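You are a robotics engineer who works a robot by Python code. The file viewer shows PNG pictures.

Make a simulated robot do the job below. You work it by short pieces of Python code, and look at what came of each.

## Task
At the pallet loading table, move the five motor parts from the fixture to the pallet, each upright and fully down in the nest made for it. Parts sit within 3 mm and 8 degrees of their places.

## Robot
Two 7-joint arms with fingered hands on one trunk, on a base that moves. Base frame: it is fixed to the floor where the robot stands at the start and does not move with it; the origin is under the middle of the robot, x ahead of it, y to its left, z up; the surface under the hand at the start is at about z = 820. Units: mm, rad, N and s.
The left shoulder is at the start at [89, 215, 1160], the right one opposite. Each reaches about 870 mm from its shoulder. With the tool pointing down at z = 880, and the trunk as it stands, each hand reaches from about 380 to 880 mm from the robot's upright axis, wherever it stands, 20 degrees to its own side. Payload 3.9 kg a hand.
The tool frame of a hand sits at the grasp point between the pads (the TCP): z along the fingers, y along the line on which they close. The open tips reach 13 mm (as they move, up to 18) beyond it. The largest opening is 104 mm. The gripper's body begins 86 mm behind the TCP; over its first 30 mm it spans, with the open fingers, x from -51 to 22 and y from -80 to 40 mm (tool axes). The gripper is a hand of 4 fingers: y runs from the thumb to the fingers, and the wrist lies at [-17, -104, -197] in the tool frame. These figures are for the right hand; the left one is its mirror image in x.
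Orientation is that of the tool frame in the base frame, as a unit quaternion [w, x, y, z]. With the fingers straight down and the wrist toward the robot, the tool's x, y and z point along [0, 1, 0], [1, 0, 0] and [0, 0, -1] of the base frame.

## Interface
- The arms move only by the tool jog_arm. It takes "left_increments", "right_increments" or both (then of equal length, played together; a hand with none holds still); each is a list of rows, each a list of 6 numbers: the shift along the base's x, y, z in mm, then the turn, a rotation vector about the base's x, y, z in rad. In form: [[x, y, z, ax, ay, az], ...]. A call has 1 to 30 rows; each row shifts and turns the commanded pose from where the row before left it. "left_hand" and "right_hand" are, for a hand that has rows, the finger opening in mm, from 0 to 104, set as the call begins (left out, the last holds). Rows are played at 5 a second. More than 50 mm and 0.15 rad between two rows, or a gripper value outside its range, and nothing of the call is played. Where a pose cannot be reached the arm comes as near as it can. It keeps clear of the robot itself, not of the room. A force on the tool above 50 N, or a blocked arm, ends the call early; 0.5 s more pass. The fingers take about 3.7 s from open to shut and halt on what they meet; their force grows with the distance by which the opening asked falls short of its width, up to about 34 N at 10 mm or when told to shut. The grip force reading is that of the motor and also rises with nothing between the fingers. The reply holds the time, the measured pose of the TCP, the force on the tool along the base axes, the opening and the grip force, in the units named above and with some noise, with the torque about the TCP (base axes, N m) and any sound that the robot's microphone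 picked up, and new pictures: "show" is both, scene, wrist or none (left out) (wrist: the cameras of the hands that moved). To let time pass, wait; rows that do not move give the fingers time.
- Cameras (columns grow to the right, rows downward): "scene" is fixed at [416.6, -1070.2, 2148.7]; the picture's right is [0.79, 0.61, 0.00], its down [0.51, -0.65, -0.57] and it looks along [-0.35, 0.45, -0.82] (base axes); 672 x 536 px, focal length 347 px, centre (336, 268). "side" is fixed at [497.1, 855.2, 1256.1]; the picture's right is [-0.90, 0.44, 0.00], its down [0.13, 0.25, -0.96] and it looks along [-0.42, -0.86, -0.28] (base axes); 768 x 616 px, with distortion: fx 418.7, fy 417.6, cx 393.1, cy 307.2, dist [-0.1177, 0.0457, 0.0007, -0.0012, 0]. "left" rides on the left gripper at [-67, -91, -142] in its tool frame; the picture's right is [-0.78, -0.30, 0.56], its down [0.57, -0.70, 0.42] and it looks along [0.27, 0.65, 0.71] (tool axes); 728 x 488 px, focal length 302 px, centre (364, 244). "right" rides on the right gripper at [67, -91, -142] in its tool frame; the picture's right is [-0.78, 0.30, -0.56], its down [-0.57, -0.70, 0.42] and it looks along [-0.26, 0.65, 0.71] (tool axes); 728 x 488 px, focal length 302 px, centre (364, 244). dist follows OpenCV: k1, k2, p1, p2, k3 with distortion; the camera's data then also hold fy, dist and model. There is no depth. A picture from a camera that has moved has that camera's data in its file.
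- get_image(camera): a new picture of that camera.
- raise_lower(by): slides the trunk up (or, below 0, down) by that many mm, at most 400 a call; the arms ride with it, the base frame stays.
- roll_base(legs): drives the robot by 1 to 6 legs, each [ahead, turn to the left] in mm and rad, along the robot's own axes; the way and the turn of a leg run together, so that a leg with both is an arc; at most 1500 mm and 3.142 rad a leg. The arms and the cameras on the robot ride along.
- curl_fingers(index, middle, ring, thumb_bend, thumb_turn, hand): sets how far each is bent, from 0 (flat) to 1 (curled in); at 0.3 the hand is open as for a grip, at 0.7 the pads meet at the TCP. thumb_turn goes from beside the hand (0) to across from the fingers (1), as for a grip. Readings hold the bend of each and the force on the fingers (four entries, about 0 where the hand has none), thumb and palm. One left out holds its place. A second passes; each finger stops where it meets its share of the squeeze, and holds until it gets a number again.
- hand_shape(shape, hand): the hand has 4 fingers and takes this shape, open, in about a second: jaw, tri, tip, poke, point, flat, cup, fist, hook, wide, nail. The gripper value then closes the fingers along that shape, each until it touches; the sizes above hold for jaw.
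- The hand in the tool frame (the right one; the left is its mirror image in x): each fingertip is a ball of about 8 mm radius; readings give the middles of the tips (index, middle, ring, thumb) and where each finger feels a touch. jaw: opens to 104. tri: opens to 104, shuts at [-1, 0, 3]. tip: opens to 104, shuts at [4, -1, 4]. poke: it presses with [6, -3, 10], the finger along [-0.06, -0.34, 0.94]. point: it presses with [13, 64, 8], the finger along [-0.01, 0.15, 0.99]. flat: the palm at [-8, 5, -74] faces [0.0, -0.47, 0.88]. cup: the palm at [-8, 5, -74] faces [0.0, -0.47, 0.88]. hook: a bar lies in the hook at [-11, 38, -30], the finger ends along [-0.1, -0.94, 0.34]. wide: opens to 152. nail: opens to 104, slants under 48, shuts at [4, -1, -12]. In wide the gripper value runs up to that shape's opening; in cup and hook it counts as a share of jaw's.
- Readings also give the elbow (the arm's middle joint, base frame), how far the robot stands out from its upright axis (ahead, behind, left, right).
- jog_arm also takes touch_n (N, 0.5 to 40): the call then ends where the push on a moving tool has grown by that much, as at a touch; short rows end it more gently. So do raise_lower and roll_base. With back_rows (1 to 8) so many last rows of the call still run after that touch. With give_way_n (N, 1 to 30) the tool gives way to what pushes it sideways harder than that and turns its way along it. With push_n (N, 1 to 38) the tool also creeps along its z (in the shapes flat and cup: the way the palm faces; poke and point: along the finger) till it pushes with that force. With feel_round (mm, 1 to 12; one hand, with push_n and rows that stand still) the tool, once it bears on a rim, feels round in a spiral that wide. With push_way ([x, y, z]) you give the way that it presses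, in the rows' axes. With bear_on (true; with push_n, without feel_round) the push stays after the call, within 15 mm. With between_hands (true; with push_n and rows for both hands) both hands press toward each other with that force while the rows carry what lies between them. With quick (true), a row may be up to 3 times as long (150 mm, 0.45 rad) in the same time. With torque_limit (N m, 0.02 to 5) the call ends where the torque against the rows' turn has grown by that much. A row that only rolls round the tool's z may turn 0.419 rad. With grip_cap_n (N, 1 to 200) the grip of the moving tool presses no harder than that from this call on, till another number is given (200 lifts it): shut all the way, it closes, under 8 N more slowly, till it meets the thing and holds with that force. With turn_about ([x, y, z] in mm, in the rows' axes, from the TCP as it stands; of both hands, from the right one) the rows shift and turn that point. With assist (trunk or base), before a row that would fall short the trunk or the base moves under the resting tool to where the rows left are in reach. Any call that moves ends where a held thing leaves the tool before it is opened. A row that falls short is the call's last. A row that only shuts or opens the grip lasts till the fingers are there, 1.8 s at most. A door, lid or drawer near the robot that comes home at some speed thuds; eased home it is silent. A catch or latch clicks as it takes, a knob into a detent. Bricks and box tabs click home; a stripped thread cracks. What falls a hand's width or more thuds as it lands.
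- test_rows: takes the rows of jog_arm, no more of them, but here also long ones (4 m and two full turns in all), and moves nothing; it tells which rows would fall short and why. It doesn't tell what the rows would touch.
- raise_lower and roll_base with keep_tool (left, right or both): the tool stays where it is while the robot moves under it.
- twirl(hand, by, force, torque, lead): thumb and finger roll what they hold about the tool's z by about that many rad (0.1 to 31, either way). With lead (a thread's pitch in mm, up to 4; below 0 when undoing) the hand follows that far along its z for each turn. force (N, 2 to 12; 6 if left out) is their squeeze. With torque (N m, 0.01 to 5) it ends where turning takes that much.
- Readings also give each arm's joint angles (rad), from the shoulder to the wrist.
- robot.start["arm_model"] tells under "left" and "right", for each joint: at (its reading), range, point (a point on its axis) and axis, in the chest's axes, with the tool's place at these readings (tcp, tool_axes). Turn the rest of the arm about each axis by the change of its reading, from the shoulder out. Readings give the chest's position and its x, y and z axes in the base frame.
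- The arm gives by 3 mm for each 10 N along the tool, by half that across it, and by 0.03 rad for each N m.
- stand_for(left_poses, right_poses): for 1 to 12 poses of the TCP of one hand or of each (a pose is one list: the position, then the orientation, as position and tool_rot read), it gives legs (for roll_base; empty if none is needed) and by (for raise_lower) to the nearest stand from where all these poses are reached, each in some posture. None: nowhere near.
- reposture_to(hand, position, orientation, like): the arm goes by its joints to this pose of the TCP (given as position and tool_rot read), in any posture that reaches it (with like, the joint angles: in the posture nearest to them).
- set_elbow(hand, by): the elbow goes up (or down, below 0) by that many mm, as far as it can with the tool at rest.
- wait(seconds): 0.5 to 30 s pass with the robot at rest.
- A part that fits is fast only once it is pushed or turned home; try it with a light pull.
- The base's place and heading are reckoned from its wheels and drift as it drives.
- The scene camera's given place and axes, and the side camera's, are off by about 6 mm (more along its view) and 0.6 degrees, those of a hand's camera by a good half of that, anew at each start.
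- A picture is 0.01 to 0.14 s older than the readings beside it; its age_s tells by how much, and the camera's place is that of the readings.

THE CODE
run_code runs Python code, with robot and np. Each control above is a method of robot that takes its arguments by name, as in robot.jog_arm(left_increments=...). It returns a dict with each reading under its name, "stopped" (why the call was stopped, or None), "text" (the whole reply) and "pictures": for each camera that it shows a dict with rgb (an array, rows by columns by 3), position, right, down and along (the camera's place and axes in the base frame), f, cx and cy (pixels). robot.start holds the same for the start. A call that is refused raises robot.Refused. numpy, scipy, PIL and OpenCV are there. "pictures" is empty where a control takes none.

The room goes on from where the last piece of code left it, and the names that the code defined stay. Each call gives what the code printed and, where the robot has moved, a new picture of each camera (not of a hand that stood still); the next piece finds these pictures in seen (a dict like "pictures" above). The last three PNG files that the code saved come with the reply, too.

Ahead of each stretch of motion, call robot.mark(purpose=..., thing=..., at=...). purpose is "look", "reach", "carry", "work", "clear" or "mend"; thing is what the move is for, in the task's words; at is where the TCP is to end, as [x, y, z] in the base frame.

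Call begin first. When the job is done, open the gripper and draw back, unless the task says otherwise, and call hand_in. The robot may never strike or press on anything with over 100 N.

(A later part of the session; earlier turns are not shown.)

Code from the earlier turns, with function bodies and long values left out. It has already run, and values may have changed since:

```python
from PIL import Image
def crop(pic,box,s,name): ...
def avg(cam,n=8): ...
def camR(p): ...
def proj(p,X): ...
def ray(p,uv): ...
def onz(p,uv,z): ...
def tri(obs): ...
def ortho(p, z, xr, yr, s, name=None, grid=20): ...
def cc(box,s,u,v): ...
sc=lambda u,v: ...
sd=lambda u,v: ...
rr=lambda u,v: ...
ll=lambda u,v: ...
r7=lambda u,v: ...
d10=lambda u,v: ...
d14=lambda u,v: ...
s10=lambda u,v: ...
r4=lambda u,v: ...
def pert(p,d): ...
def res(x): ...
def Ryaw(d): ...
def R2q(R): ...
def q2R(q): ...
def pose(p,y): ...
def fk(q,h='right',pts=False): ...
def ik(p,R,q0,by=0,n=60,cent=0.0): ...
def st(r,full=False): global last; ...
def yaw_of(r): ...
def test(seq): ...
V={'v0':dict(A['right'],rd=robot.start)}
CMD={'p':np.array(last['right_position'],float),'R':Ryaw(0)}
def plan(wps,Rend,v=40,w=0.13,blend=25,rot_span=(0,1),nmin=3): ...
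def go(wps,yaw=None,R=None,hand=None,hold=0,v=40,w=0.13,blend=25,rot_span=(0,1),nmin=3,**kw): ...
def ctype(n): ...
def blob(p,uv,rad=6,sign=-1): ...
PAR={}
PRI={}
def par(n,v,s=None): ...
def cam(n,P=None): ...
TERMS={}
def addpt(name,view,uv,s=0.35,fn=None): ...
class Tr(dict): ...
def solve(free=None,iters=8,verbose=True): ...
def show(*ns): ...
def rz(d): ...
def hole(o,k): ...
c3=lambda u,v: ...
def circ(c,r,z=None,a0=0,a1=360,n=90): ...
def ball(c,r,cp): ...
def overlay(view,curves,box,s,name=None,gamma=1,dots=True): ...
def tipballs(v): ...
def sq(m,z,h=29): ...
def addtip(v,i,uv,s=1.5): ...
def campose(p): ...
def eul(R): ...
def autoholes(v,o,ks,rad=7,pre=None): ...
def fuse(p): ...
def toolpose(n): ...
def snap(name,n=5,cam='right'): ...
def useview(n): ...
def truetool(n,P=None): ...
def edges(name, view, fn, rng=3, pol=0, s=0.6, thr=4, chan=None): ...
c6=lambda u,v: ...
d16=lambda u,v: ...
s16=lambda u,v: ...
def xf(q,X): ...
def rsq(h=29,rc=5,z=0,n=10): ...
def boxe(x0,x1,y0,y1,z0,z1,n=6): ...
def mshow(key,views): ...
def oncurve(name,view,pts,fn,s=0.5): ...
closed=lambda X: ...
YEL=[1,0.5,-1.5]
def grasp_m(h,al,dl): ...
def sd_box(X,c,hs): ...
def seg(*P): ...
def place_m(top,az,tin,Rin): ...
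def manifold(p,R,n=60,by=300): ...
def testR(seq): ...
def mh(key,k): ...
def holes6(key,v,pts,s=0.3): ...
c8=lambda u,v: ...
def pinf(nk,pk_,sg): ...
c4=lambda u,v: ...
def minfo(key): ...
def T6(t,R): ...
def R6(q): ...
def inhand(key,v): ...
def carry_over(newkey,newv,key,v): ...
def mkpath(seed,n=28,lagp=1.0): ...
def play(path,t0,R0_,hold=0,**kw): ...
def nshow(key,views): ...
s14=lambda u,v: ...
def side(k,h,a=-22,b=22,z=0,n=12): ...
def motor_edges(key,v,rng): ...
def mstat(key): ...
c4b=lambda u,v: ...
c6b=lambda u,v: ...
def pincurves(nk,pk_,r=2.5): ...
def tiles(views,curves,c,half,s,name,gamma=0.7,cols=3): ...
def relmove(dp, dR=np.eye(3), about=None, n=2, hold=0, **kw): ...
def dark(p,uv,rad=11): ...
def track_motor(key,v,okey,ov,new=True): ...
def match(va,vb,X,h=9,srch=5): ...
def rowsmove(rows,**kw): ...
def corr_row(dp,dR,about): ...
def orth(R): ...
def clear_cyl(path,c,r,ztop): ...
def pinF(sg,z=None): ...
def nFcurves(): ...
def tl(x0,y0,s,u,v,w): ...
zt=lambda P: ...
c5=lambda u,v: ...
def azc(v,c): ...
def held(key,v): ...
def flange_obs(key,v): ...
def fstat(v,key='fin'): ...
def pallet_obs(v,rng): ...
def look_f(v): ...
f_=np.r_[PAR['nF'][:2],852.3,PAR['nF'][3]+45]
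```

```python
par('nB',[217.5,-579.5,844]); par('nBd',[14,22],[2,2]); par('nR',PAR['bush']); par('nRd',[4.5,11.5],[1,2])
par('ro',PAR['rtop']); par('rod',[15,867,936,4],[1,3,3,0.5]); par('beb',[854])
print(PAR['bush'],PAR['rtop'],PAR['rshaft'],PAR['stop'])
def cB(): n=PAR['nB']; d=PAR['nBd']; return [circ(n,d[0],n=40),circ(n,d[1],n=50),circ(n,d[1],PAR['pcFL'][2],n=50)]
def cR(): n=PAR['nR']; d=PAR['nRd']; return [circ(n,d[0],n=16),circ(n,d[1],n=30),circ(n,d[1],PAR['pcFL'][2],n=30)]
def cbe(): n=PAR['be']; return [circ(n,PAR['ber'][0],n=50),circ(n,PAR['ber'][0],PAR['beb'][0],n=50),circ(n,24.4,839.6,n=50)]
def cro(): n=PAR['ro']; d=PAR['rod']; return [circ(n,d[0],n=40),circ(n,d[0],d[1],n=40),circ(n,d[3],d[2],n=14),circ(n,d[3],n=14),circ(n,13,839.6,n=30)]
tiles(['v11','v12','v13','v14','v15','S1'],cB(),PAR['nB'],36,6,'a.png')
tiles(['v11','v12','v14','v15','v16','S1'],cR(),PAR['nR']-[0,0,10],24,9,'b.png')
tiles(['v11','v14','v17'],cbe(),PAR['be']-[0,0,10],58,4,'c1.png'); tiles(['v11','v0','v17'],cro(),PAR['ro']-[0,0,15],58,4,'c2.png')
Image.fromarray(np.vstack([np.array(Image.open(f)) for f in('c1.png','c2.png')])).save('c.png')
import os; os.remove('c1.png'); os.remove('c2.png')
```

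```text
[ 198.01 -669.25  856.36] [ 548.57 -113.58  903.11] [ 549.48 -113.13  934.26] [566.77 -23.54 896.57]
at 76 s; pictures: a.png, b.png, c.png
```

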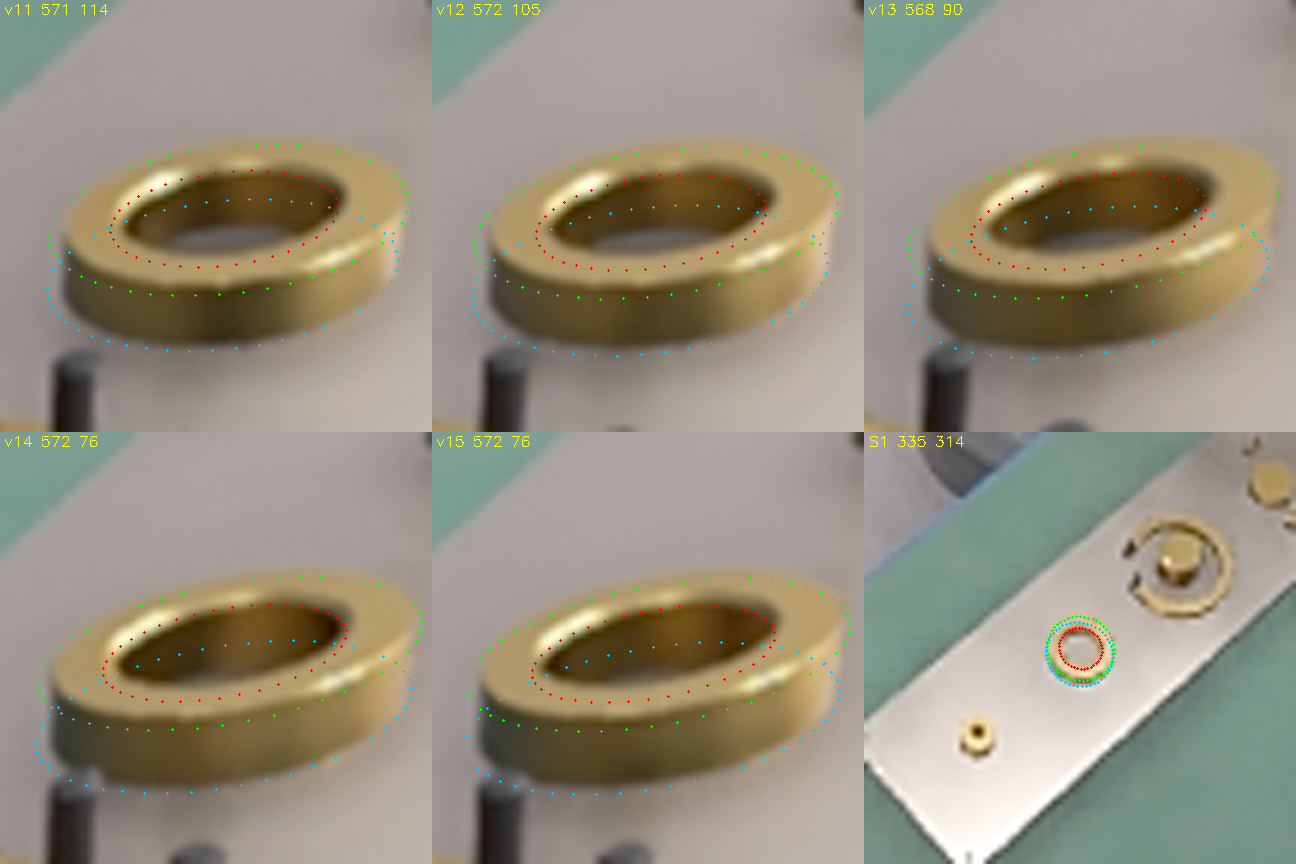

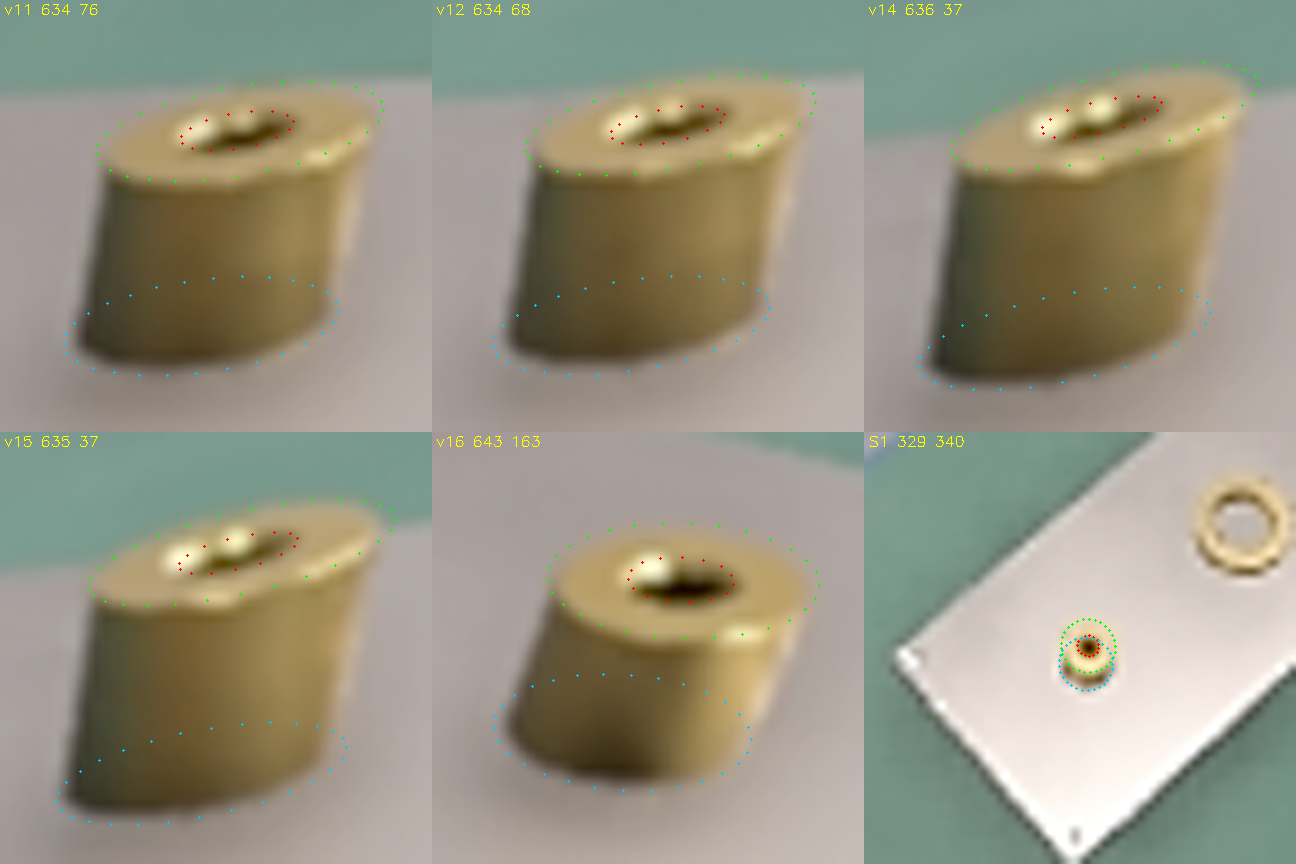

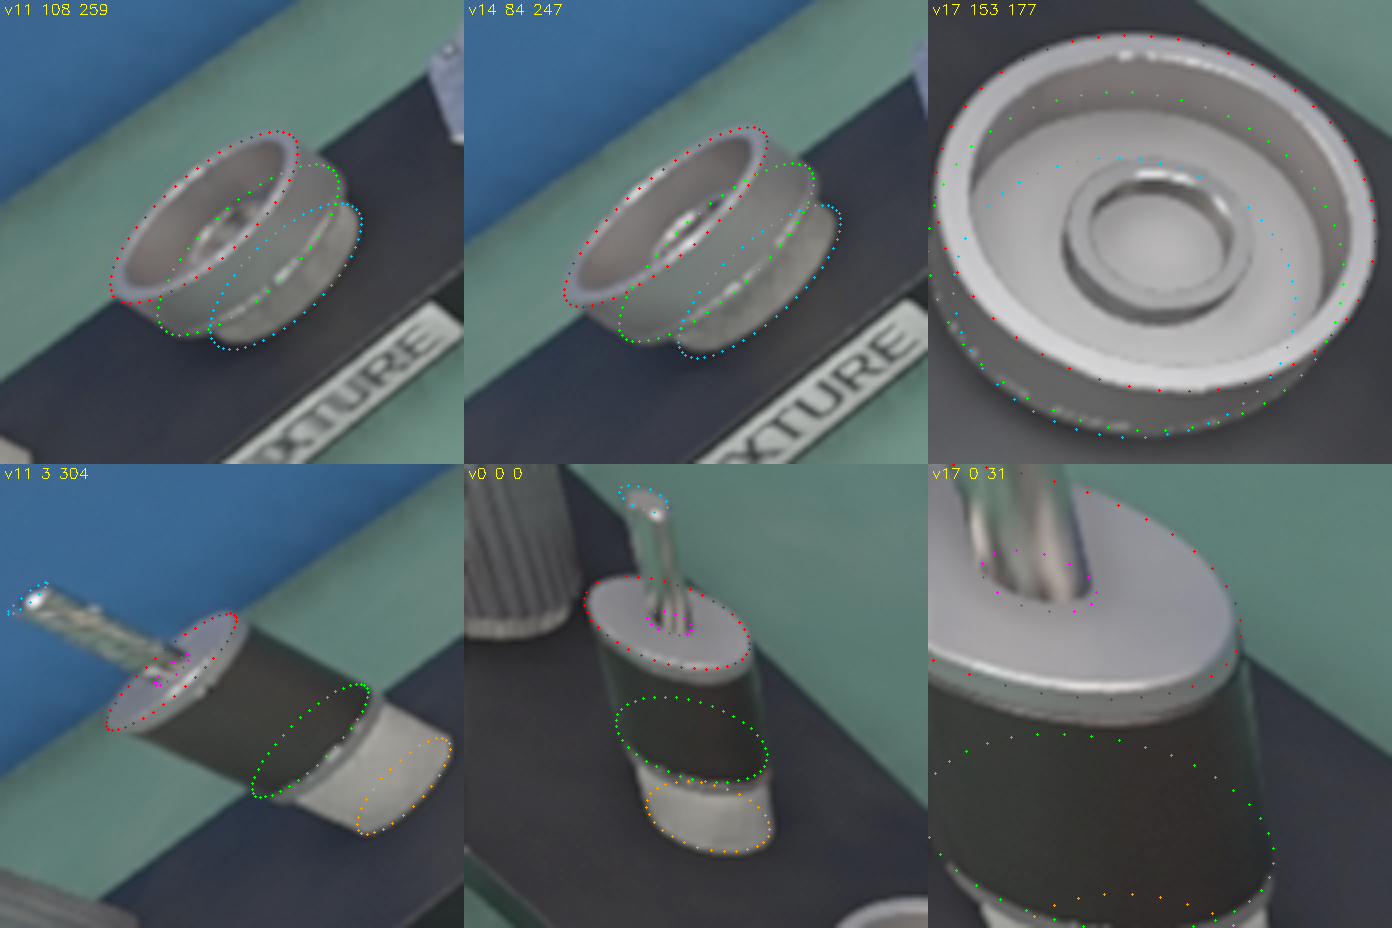

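```python
for k in [k for k in TERMS if k[0]=='flNFL']: del TERMS[k]
PAR['beb'][0]=852.5
be=PAR['be']; yB=-20; gB=np.r_[be[:2],864]+Ryaw(yB)@[0.4,1.6,0]
t,R=truetool('v24'); CMD['p']=t.copy(); CMD['R']=R
test([(t+[0,0,50],12.5),((400,-385,915),0),(gB+[0,0,40],yB),(gB,yB),(gB+[0,0,35],yB),((330,-520,895),yB),((217,-579.5,885),yB),((217,-579.5,856),yB)])
def go2(wps,k,mark2,yaw=None,hold=1,hand2=None,**kw):
    Rend=Ryaw(yaw); rows=plan(wps,Rend,**kw)
    r=rowsmove(rows[:k])
    if r['stopped']: return r
    snap('w%d'%len(V)); robot.mark(**mark2)
    return rowsmove(rows[k:]+[[0]*6]*hold,**({} if hand2 is None else {'right_hand':hand2}))
r=go2([t+[0,-3,55],(400,-390,918),gB+[-8,-8,52],gB+[0,0,32]],4,dict(purpose='reach',thing='end bell',at=gB.round().tolist()),yaw=yB,v=38,blend=25,rot_span=(0.15,0.9))
snap('v25'); useview('v25'); print(list(V)[-2:])
overlay('v25',cbe()+cro(),(0,60,440,420),3,'a.png',0.7)
```

```text
every row is in reach
t 77.9 stop None 
 pos [299.0, -399.2, 910.9] yaw,ry,rx [ 9.57  0.   -0.  ] F [-0.3, -0.5, -0.2] T [0.01, 0.0, 0.01] 
 w 76.6 gf 0.1 ff [0.0, 0.1, 0.1, 0.0, 0.0, 0.0] tips [[10.7, 45.6, 3.5], [-11.1, 45.7, 4.2], [-29.7, -7.0, -54.1], [-0.1, -46.6, 2.4]] 
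 q [-0.735, 1.129, -0.351, 1.906, -0.054, -0.187, 0.935] elbow [-61.6, -467.9, 1336.8] chest [0.2, 0.1, 1433.1]
 extra {"right joints allow a turn about the tool's z of": [3.142, -5.061]}
t 80.8 stop None 
 pos [531.2, -203.5, 894.5] yaw,ry,rx [-19.79   0.07   0.09] F [-0.7, 0.9, 0.6] T [-0.02, 0.02, -0.02] 
 w 76.6 gf 0.1 ff [0.0, 0.0, 0.1, 0.0, 0.0, 0.0] tips [[10.7, 45.6, 3.5], [-11.1, 45.7, 4.2], [-29.7, -7.0, -54.1], [-0.1, -46.6, 2.4]] 
 q [0.11, 0.463, -0.705, 1.511, -0.195, -1.014, 1.251] elbow [125.3, -330.7, 1170.0] chest [0.6, 0.4, 1433.5]
 extra {"right joints allow a turn about the tool's z of": [2.094, -1.222]}
['w42', 'v25']
at 81 s; pictures: scene, right, side, a.png
```

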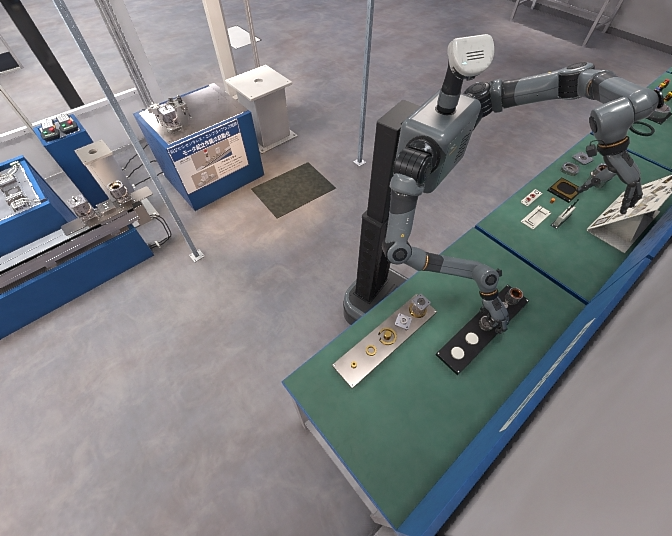

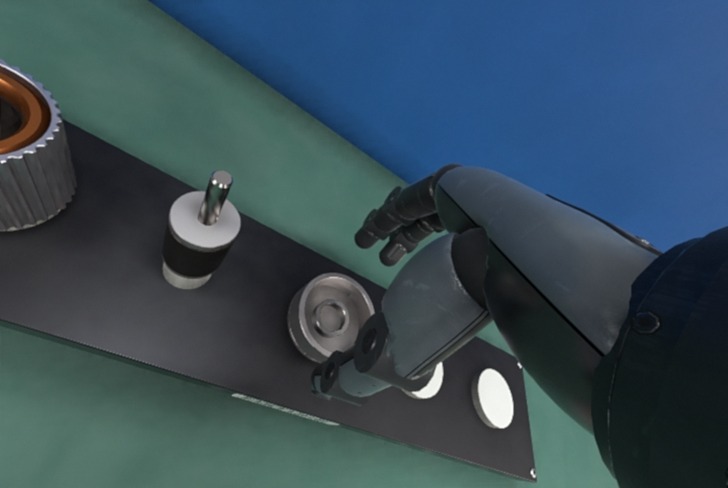

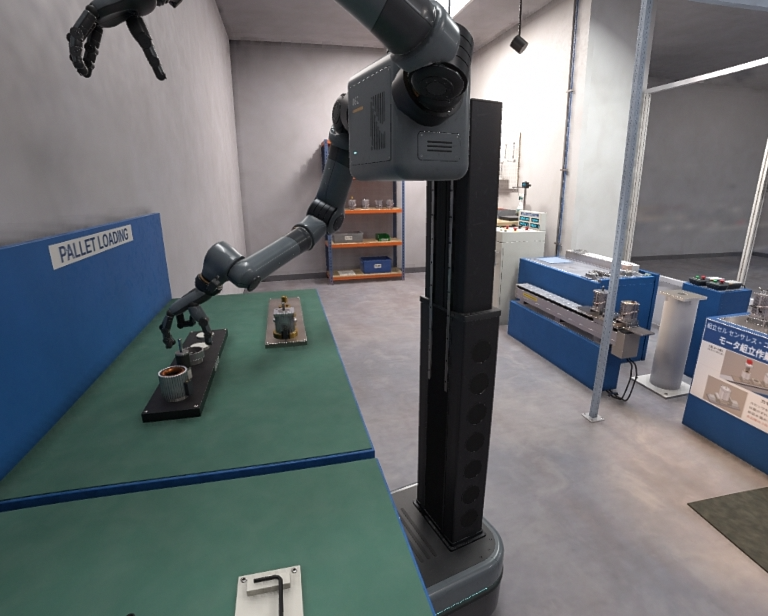

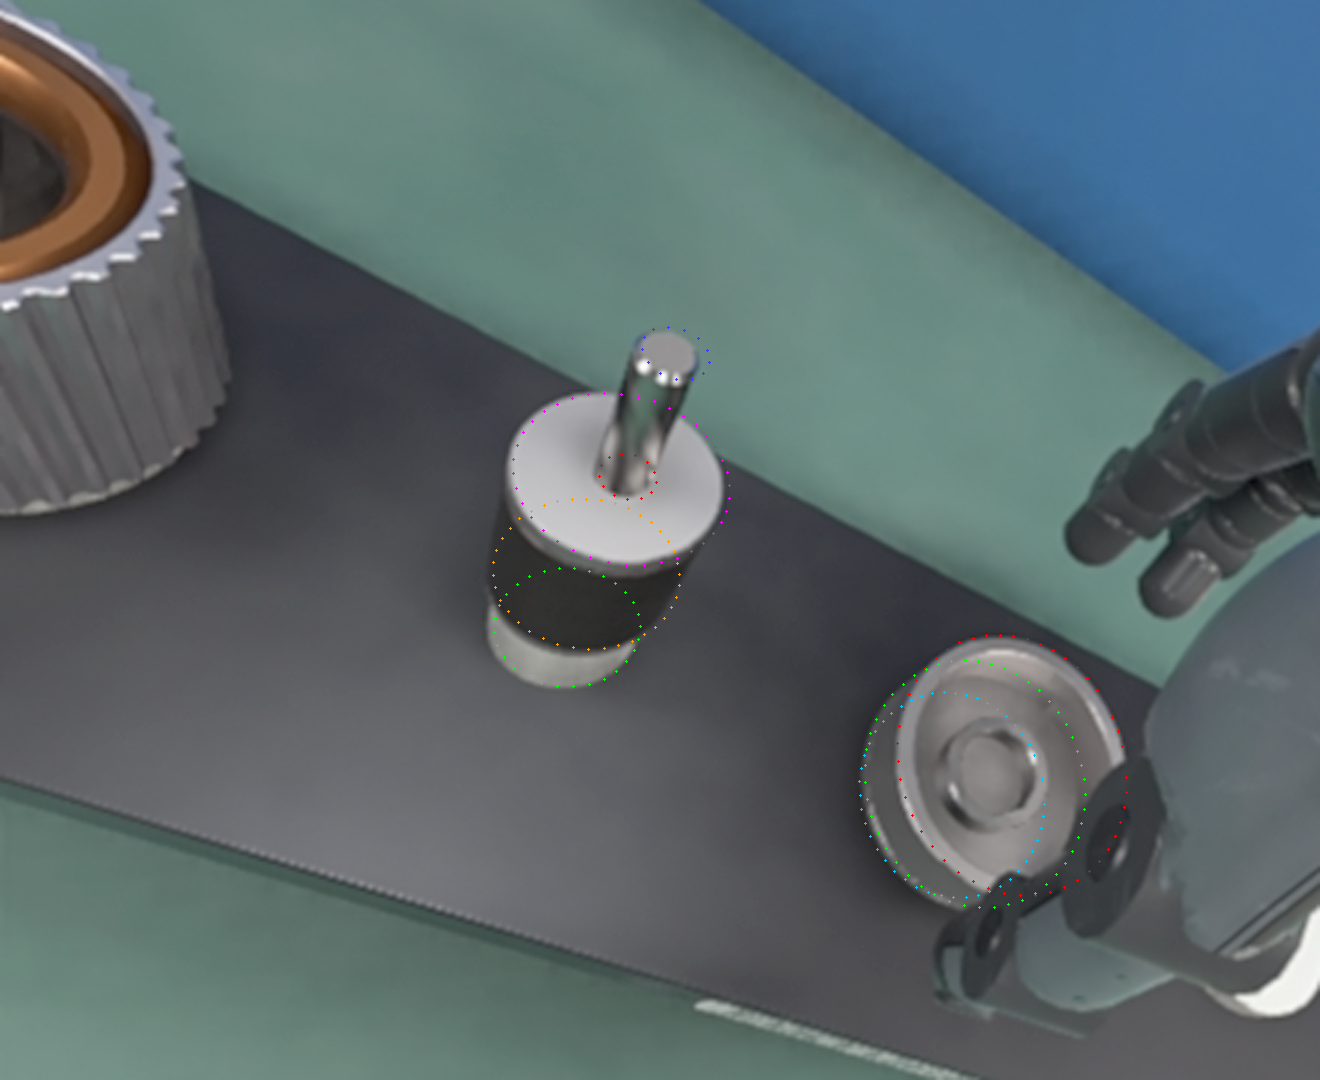

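```python
par('rot_r',[14.7],[0.5]); PAR['rod'][1:3]=[863,934]
def rotor_obs(v,rng):
    a=azc(v,PAR['ro']); edges('rot',v,lambda P,a=a:circ(P['ro'],P['rot_r'][0],a0=a-140,a1=a+140,n=24),rng,pol=-1,thr=8)
def bell_obs(v,rng):
    edges('beo',v,lambda P:circ(P['be'],P['ber'][0],a0=yB-50,a1=yB+35,n=12),rng,pol=-1,thr=6)
    edges('beo2',v,lambda P:circ(P['be'],P['ber'][0]-0.2,a0=yB+65,a1=yB+160,n=12),rng,pol=-1,thr=6)
addpt('rosh','v25',cc((0,60),3,666,355),0.4,lambda P:np.r_[P['ro'][:2],P['rod'][2]])
addpt('rosh','v11',c4b(46,634),0.5,lambda P:np.r_[P['ro'][:2],P['rod'][2]])
for rng in(2.5,1.5):
    for v in['v25','v17','L','v0']: rotor_obs(v,rng)
    bell_obs('v25',rng); solve(['ro','rot_r','rod','dvv25'])
show('ro','rod','rot_r','dvv25')
CMD['p'],CMD['R']=truetool('v25')
r=go([gB],yaw=yB,v=14,hold=1)
snap('v26'); useview('v26')
for rng in(3,1.5): rotor_obs('v26',rng); bell_obs('v26',rng); solve(['dvv26'])
t,R=truetool('v26'); e=R.T@(PAR['be']-t); print('bell in tool',e,eul(R))
if np.abs(e-[-0.4,-1.6,-6]).max()<1.8 and not r['stopped']:
    r=rowsmove([[0]*6]*3,right_hand=42,grip_cap_n=10)
    snap('v27'); useview('v27'); overlay('v27',cbe(),(270,210,430,390),6,'a.png',0.7)
Image.fromarray(V['w42']['rgb']).save('b.png')
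```

```text
rms 0.79 bad [(('rot', 'v0'), 4.3)]
rms 0.7 bad []
ro [ 549.08 -113.04  902.94] +- [0.13 0.11 0.17]
rod [ 15.   867.   934.73   4.  ] +- [1.   3.   0.26 0.5 ]
rot_r [14.67] +- [0.05]
dvv25 [ 0.23 -0.25  0.72  0.07 -0.   -0.03] +- [0.26 0.23 0.34 0.07 0.07 0.07]
rows 4 target [ 532.21 -203.48  864.  ]
t 81.7 stop None 
 pos [532.5, -202.2, 864.8] yaw,ry,rx [-19.79   0.07   0.09] F [0.8, 0.1, 0.2] T [0.0, 0.02, 0.01] 
 w 76.6 gf 0.0 ff [0.0, 0.1, 0.0, 0.0, 0.1, 0.0] tips [[10.7, 45.6, 3.5], [-11.1, 45.7, 4.2], [-29.7, -7.0, -54.1], [-0.1, -46.6, 2.4]] 
 q [0.119, 0.426, -0.721, 1.4, -0.241, -0.937, 1.293] elbow [129.2, -322.8, 1168.0] chest [0.7, 0.2, 1433.5]
 extra {"right joints allow a turn about the tool's z of": [1.745, -1.222]}
rms 1.84 bad [(('beo', 'v26'), 6.4)]
rms 0.52 bad []
bell in tool [-0.89 -0.79 -5.38] [-19.81   0.08   0.04]
t 83.4 stop None 
 pos [532.5, -202.5, 864.6] yaw,ry,rx [-19.79   0.07   0.09] F [-0.3, 0.0, -0.1] T [-0.01, 0.03, 0.0] 
 w 48.5 gf 9.8 ff [3.9, 5.3, 0.0, 0.0, 9.3, 0.0] tips [[10.3, 31.9, 4.2], [-10.4, 32.5, 3.9], [-30.7, -6.8, -62.1], [0.0, -32.8, 3.2]] 
 q [0.119, 0.426, -0.721, 1.398, -0.241, -0.935, 1.295] elbow [129.2, -322.8, 1168.0] chest [0.6, 0.2, 1433.5]
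 extra {'right_mean force': [-0.21, 0.16, -0.08], 'right_touch': [[7.2, 26.6, 4.1], [-9.4, 27.0, 4.4], None, [0.1, -27.1, 2.4]], "right joints allow a turn about the tool's z of": [1.745, -1.222]}
at 83 s; pictures: scene, right, side, a.png, b.png
```

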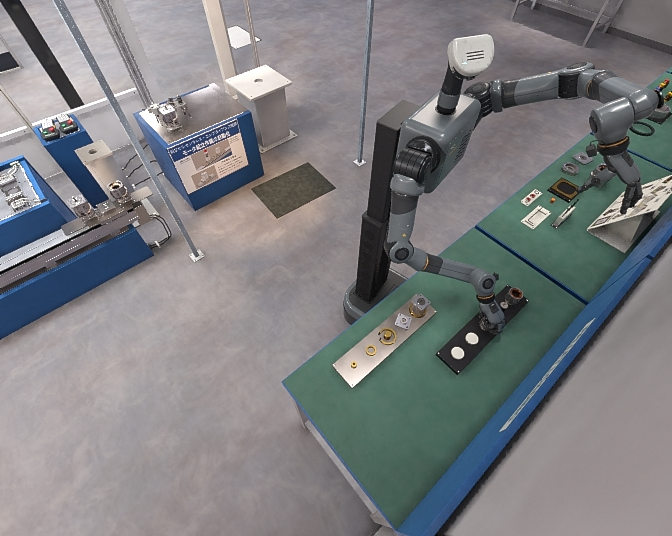

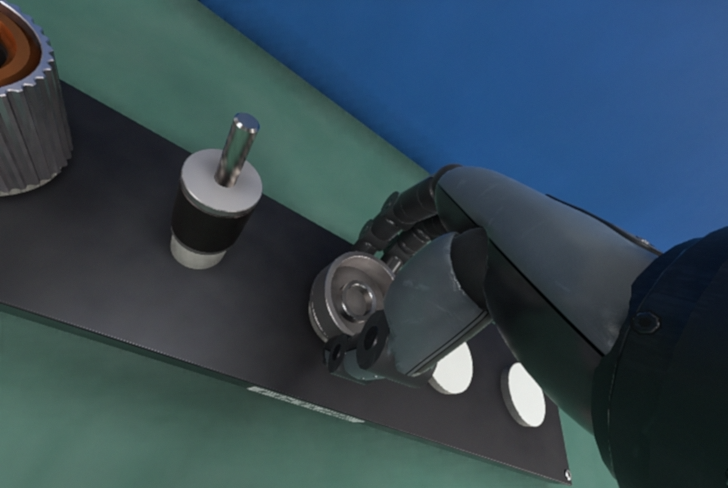

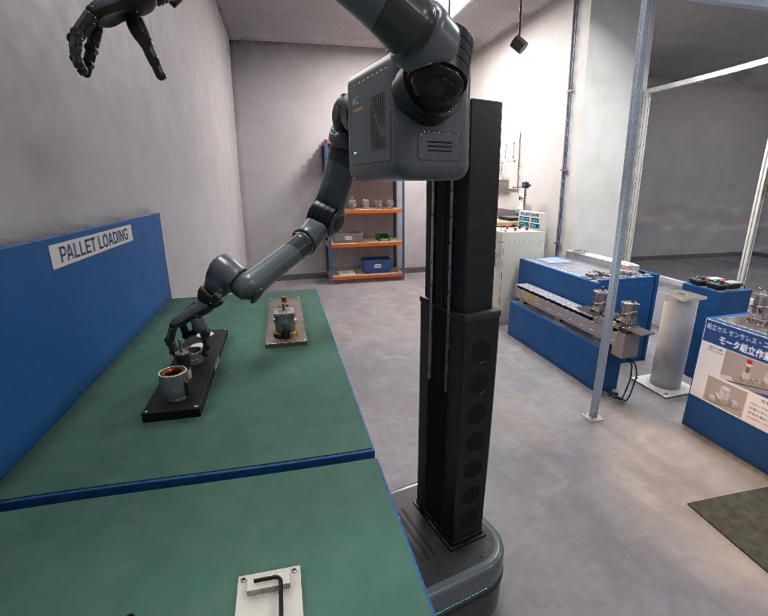

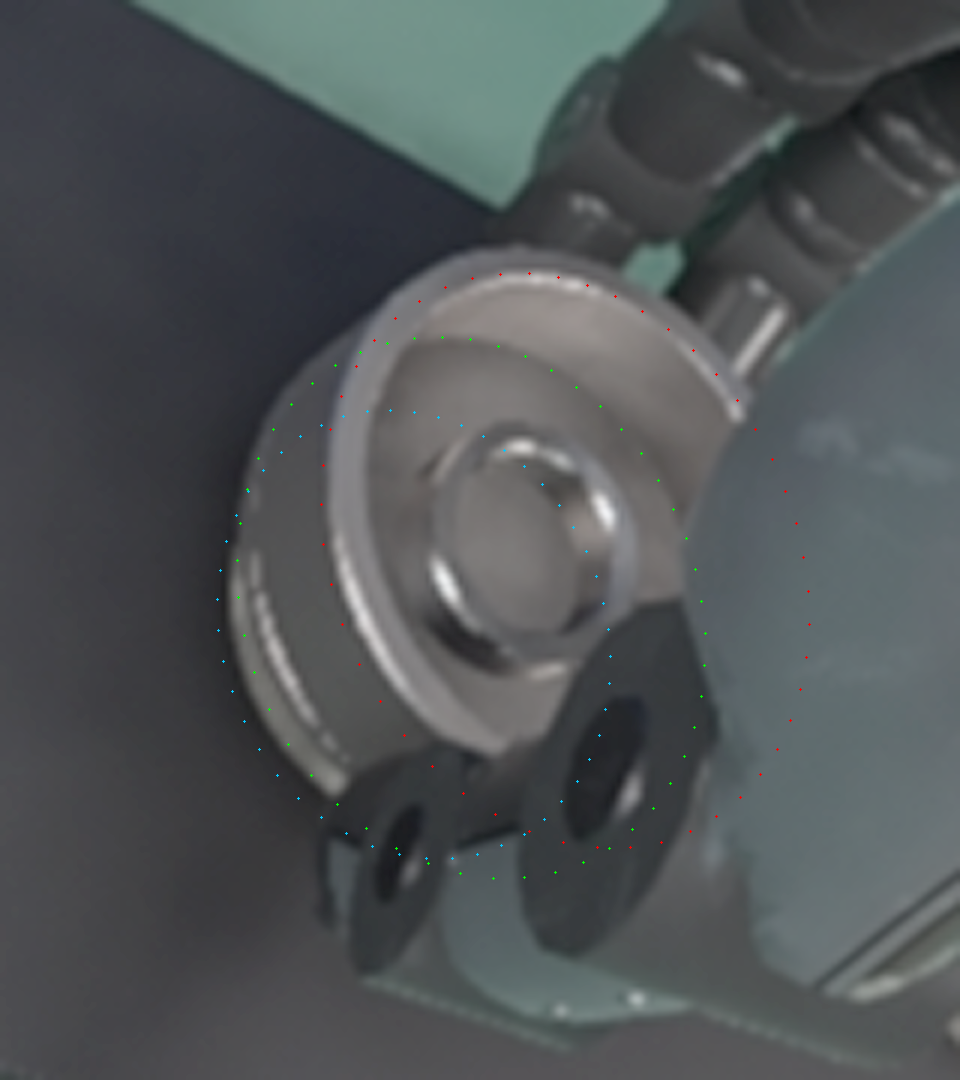

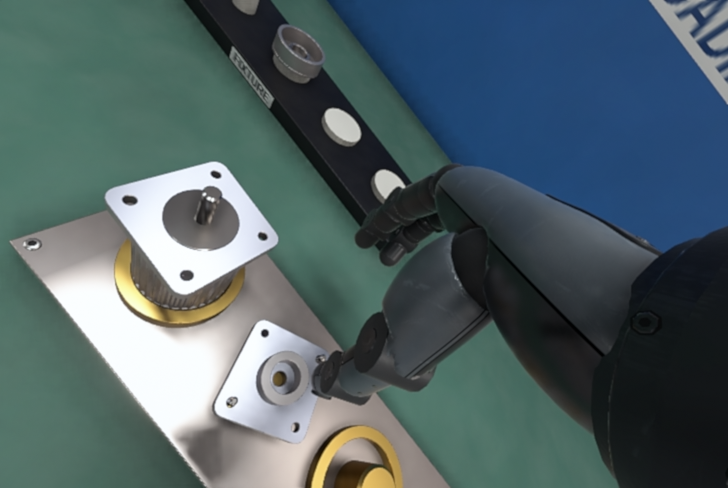

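```python
for rng in(2,1.5): rotor_obs('v27',rng); solve(['dvv27'])
robot.mark(purpose='carry',thing='end bell',at=[217,-580,857])
t,R=truetool('v27'); CMD['p']=t.copy(); CMD['R']=R
r=go([t+[0,0,40],(370,-520,900),(268,-586,889)],yaw=yB,v=32,blend=25,hold=1)
snap('v28'); useview('v28'); V['D28'],_=avg('side',5)
overlay('v28',cB(),(220,220,440,460),5,'a.png',0.7)
u=proj(cam('D28'),truetool('v28')[0]).astype(int); crop(V['D28'],(u[0]-25,u[1]-20,u[0]+25,u[1]+20),18,'b.png')
b=PAR['be']; overlay('v19',[circ(b,28.2),circ(b,24.5),circ(b,24.3,857),circ(b,12.3,861),circ(b,9.5,861),circ(b,28,852.5)],(140,130,295,270),7,'c.png',0.7)
```

```text
rms 2.28 bad [(('rot', 'v27'), 4.7)]
rms 0.46 bad []
rows 21 target (268, -586, 889)
t 87.9 stop None 
 pos [269.4, -588.7, 889.4] yaw,ry,rx [-20.36  -0.03   0.16] F [0.1, -0.8, -1.0] T [0.01, 0.01, -0.02] 
 w 47.8 gf 10.1 ff [4.0, 5.6, 0.1, 0.0, 9.5, 0.0] tips [[10.3, 31.9, 4.2], [-10.4, 32.5, 3.9], [-29.9, -5.2, -64.4], [0.0, -32.8, 3.2]] 
 q [-0.733, 1.044, -0.176, 1.532, 0.122, -0.11, 1.101] elbow [-63.1, -457.3, 1322.9] chest [0.2, -0.3, 1434.1]
 extra {'right_touch': [[8.3, 27.3, 4.0], [-8.6, 27.5, 3.8], None, [0.2, -26.6, 2.1]], "right joints allow a turn about the tool's z of": [3.491, -5.411]}
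at 88 s; pictures: scene, right, side, a.png, b.png, c.png
```

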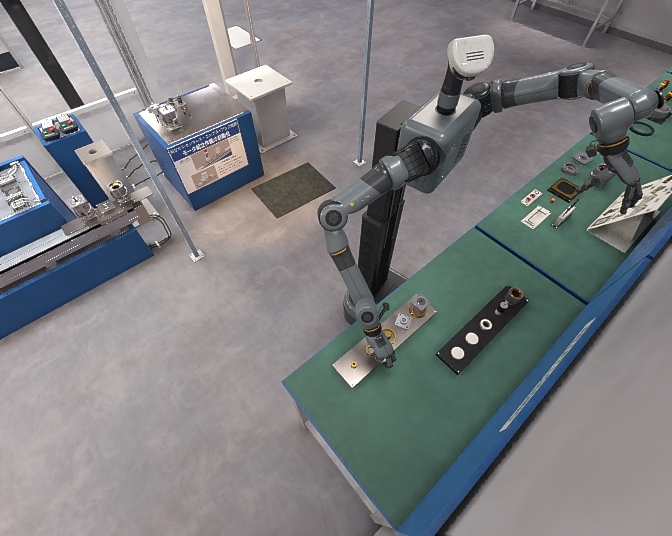

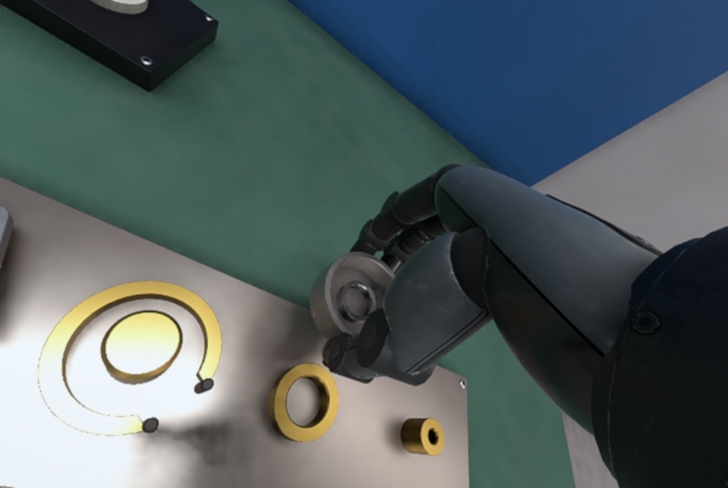

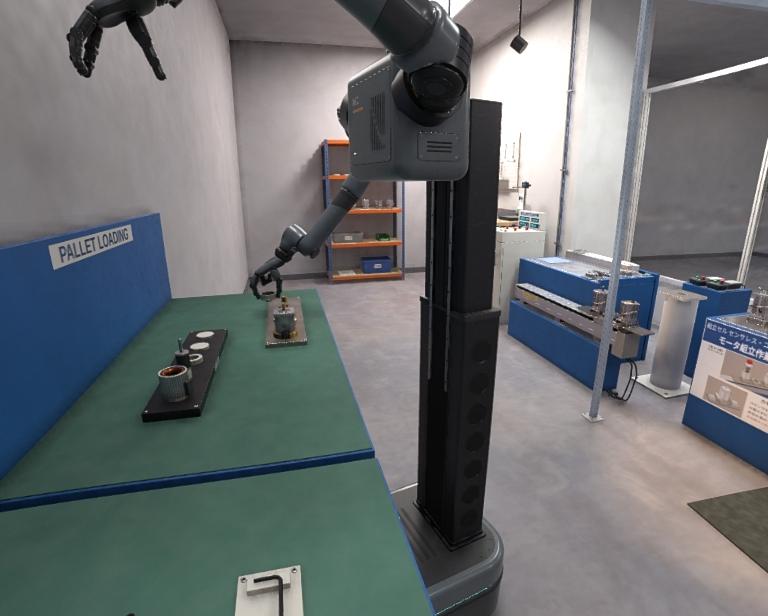

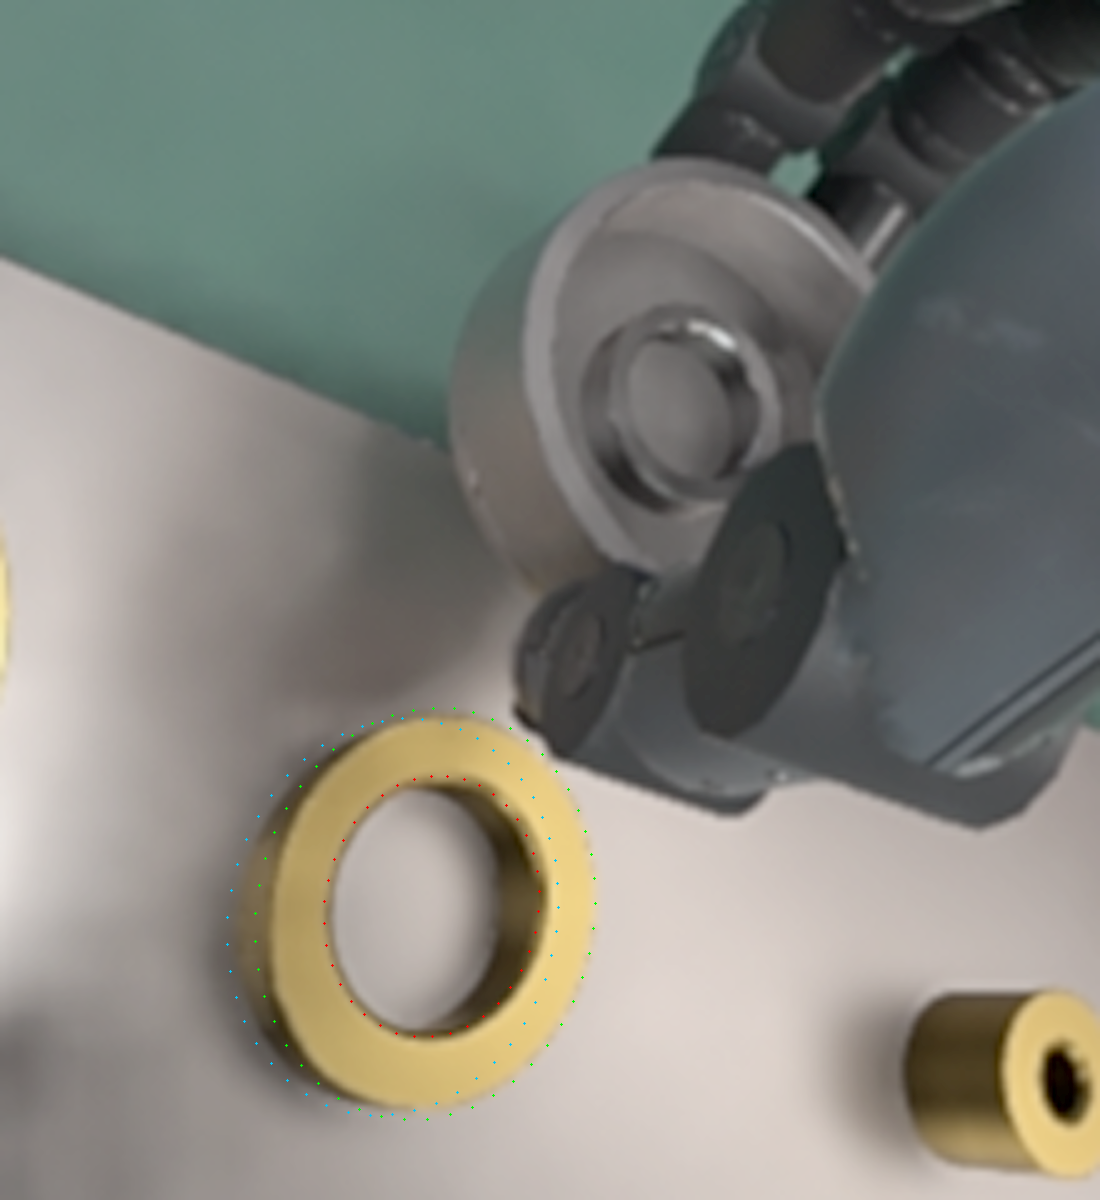

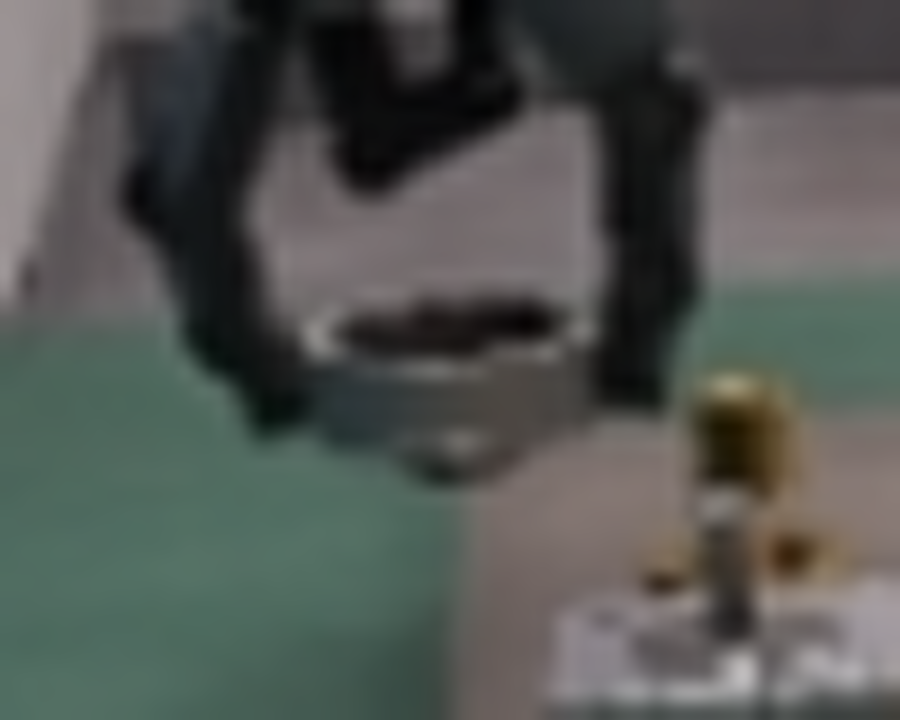

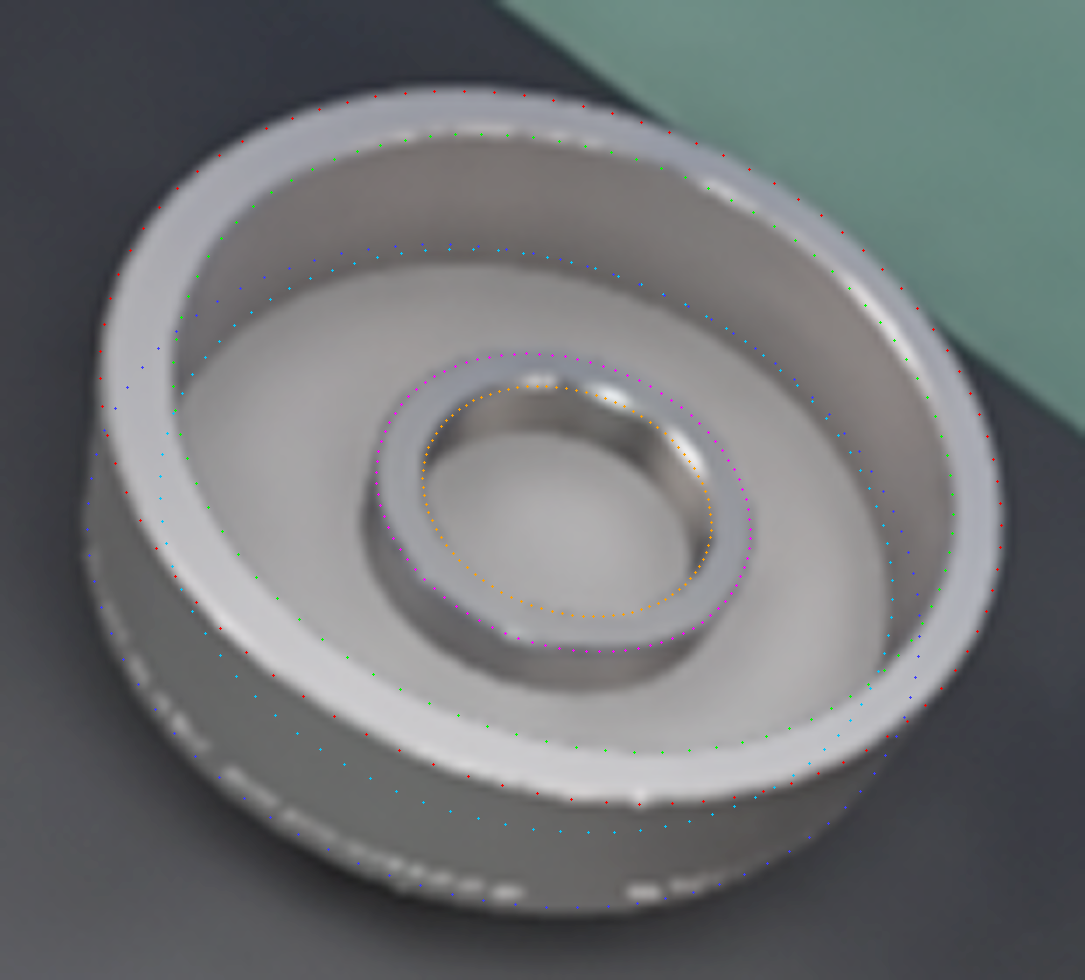

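```python
PAR['nB']=np.array([216.9,-579.6,845.]); PAR['nBd']=np.array([13.5,21.]); PAR['nRd']=np.array([4.5,10.7]); par('nBi',[12.7],[1]); par('pinS',[33.2,228,17,856.6])
zp=lambda P:P['pcFL'][2]
def nB_obs(v,rng,arcs=((0,350),)):
    a=azc(v,PAR['nB'])
    for i,(a0,a1) in enumerate(arcs):
        n=max(5,int((a1-a0)/12))
        edges('nBo%d'%i,v,lambda P,a0=a0,a1=a1,n=n:circ(P['nB'],P['nBd'][1]-0.2,a0=a0,a1=a1,n=n),rng,pol=-1,chan=YEL)
        edges('nBi%d'%i,v,lambda P,a0=a0,a1=a1,n=n:circ(P['nB'],P['nBd'][0],a0=a0,a1=a1,n=n),rng,pol=1,chan=YEL)
def nR_obs(v,rng):
    a=azc(v,PAR['nR'])
    edges('nRo',v,lambda P:circ(P['nR'],P['nRd'][1]-0.2,a1=345,n=20),rng,pol=-1,chan=YEL)
    edges('nRb',v,lambda P,a=a:circ(P['nR'],P['nRd'][1],zp(P),a0=a-70,a1=a+70,n=8),rng,pol=1)
def nS_obs(v,rng):
    a=azc(v,PAR['nS'])
    edges('nSi',v,lambda P:circ(P['nS'],P['nSd'][0],a0=260,a1=555,n=30),rng,pol=1,chan=[1,0.7,-0.7],thr=8)
    edges('nSo',v,lambda P:circ(P['nS'],P['nSd'][1]-0.1,a0=260,a1=400,n=14),rng,pol=-1,chan=YEL,thr=8)
    edges('nSmt',v,lambda P:circ(P['nS'],P['nSm'][0],z=P['nSd'][3],a1=345,n=20),rng,pol=-1,thr=8)
c3_=lambda u,v:np.array([u,v],float)
addpt('fsNR','v28',blob(V['v28'],[146.5,61],6,1),0.6)
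for rng in (3,2,1.5):
    nB_obs('v28',rng); nR_obs('v28',rng); nS_obs('v28',rng)
    edges('nRi','v28',lambda P:circ(P['nR'],P['nRd'][0],a1=330,n=12),rng,pol=1)
    if rng<3:
        for v in ['v11','v16']: nR_obs(v,rng)
        a=azc('v11',PAR['nB']); edges('nBb','v11',lambda P,a=a:circ(P['nB'],P['nBd'][1],zp(P),a0=a-75,a1=a+60,n=10),rng,pol=1)
        edges('nBt','v11',lambda P,a=a:circ(P['nB'],P['nBd'][1]-0.2,a0=a+95,a1=a+265,n=12),rng,pol=-1,chan=YEL)
    solve(['nB','nBd','nR','nRd','nS','nSd','nSm','dvv28'])
for s_,u in((-1,[150.7,425.3]),(1,[207.5,384.7])): addpt('pinS%d'%s_,'v28',u,0.6,pinf('nS','pinS',s_))
addpt('pinS-1','v11',c6b(611,713),0.5,pinf('nS','pinS',-1)); addpt('pinS1','v11',c6b(501,627),0.5,pinf('nS','pinS',1))
solve(iters=3); show('nB','nBd','nR','nRd','nS','nSd','nSm','pinS','nF','nM','dvv28','mntR','pcFL')
def cS(): nS=PAR['nS']; dS=PAR['nSd']; return [circ(nS,dS[0]),circ(nS,dS[1]),circ(nS,PAR['nSm'][0],dS[3],n=40),circ(nS,dS[2],PAR['pcFL'][2],n=40)]+pincurves('nS','pinS')
overlay('v28',cS(),(30,270,235,445),6,'a.png'); overlay('v28',cB()+cR(),(255,355,455,465),7,'b.png')
```

```text
rms 0.42 bad [(('nRi', 'v28'), 3.0)]
rms 0.52 bad [(('nBt', 'v11'), 3.1)]
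rms 0.47 bad []
rms 0.53 bad [(('btop', 'L'), 3.0), (('pcFL', 'v6'), 3.5), (('nMob', 'v16'), 3.2)]
nB [ 216.71 -579.33  845.06] +- [0.36 0.47 0.52]
nBd [13.94 21.06] +- [0.08 0.1 ]
nR [ 197.78 -669.68  854.99] +- [0.42 0.66 0.43]
nRd [ 4.58 11.04] +- [0.14 0.08]
nS [ 235.73 -489.17  843.86] +- [0.32 0.31 0.42]
nSd [ 28.69  35.86  14.96 863.82] +- [0.07 0.11 0.1  0.41]
nSm [13.29] +- [0.05]
pinS [ 34.4  223.07  21.34 856.71] +- [0.19 0.29 0.24 0.55]
nF [ 254.48 -399.52  844.49  -32.06] +- [0.31 0.28 0.43 0.31]
nM [ 273.48 -308.95  846.99] +- [0.29 0.25 0.39]
dvv28 [-0.14  0.32 -0.16 -0.01 -0.    0.08] +- [0.37 0.33 0.31 0.07 0.07 0.06]
mntR [ 1.92  1.45 -1.19 -0.25 -0.08 -0.02] +- [0.26 0.24 0.44 0.04 0.05 0.05]
pcFL [ 342.   -262.01  834.1 ] +- [0.37 0.35 0.4 ]
at 88 s; pictures: a.png, b.png
```

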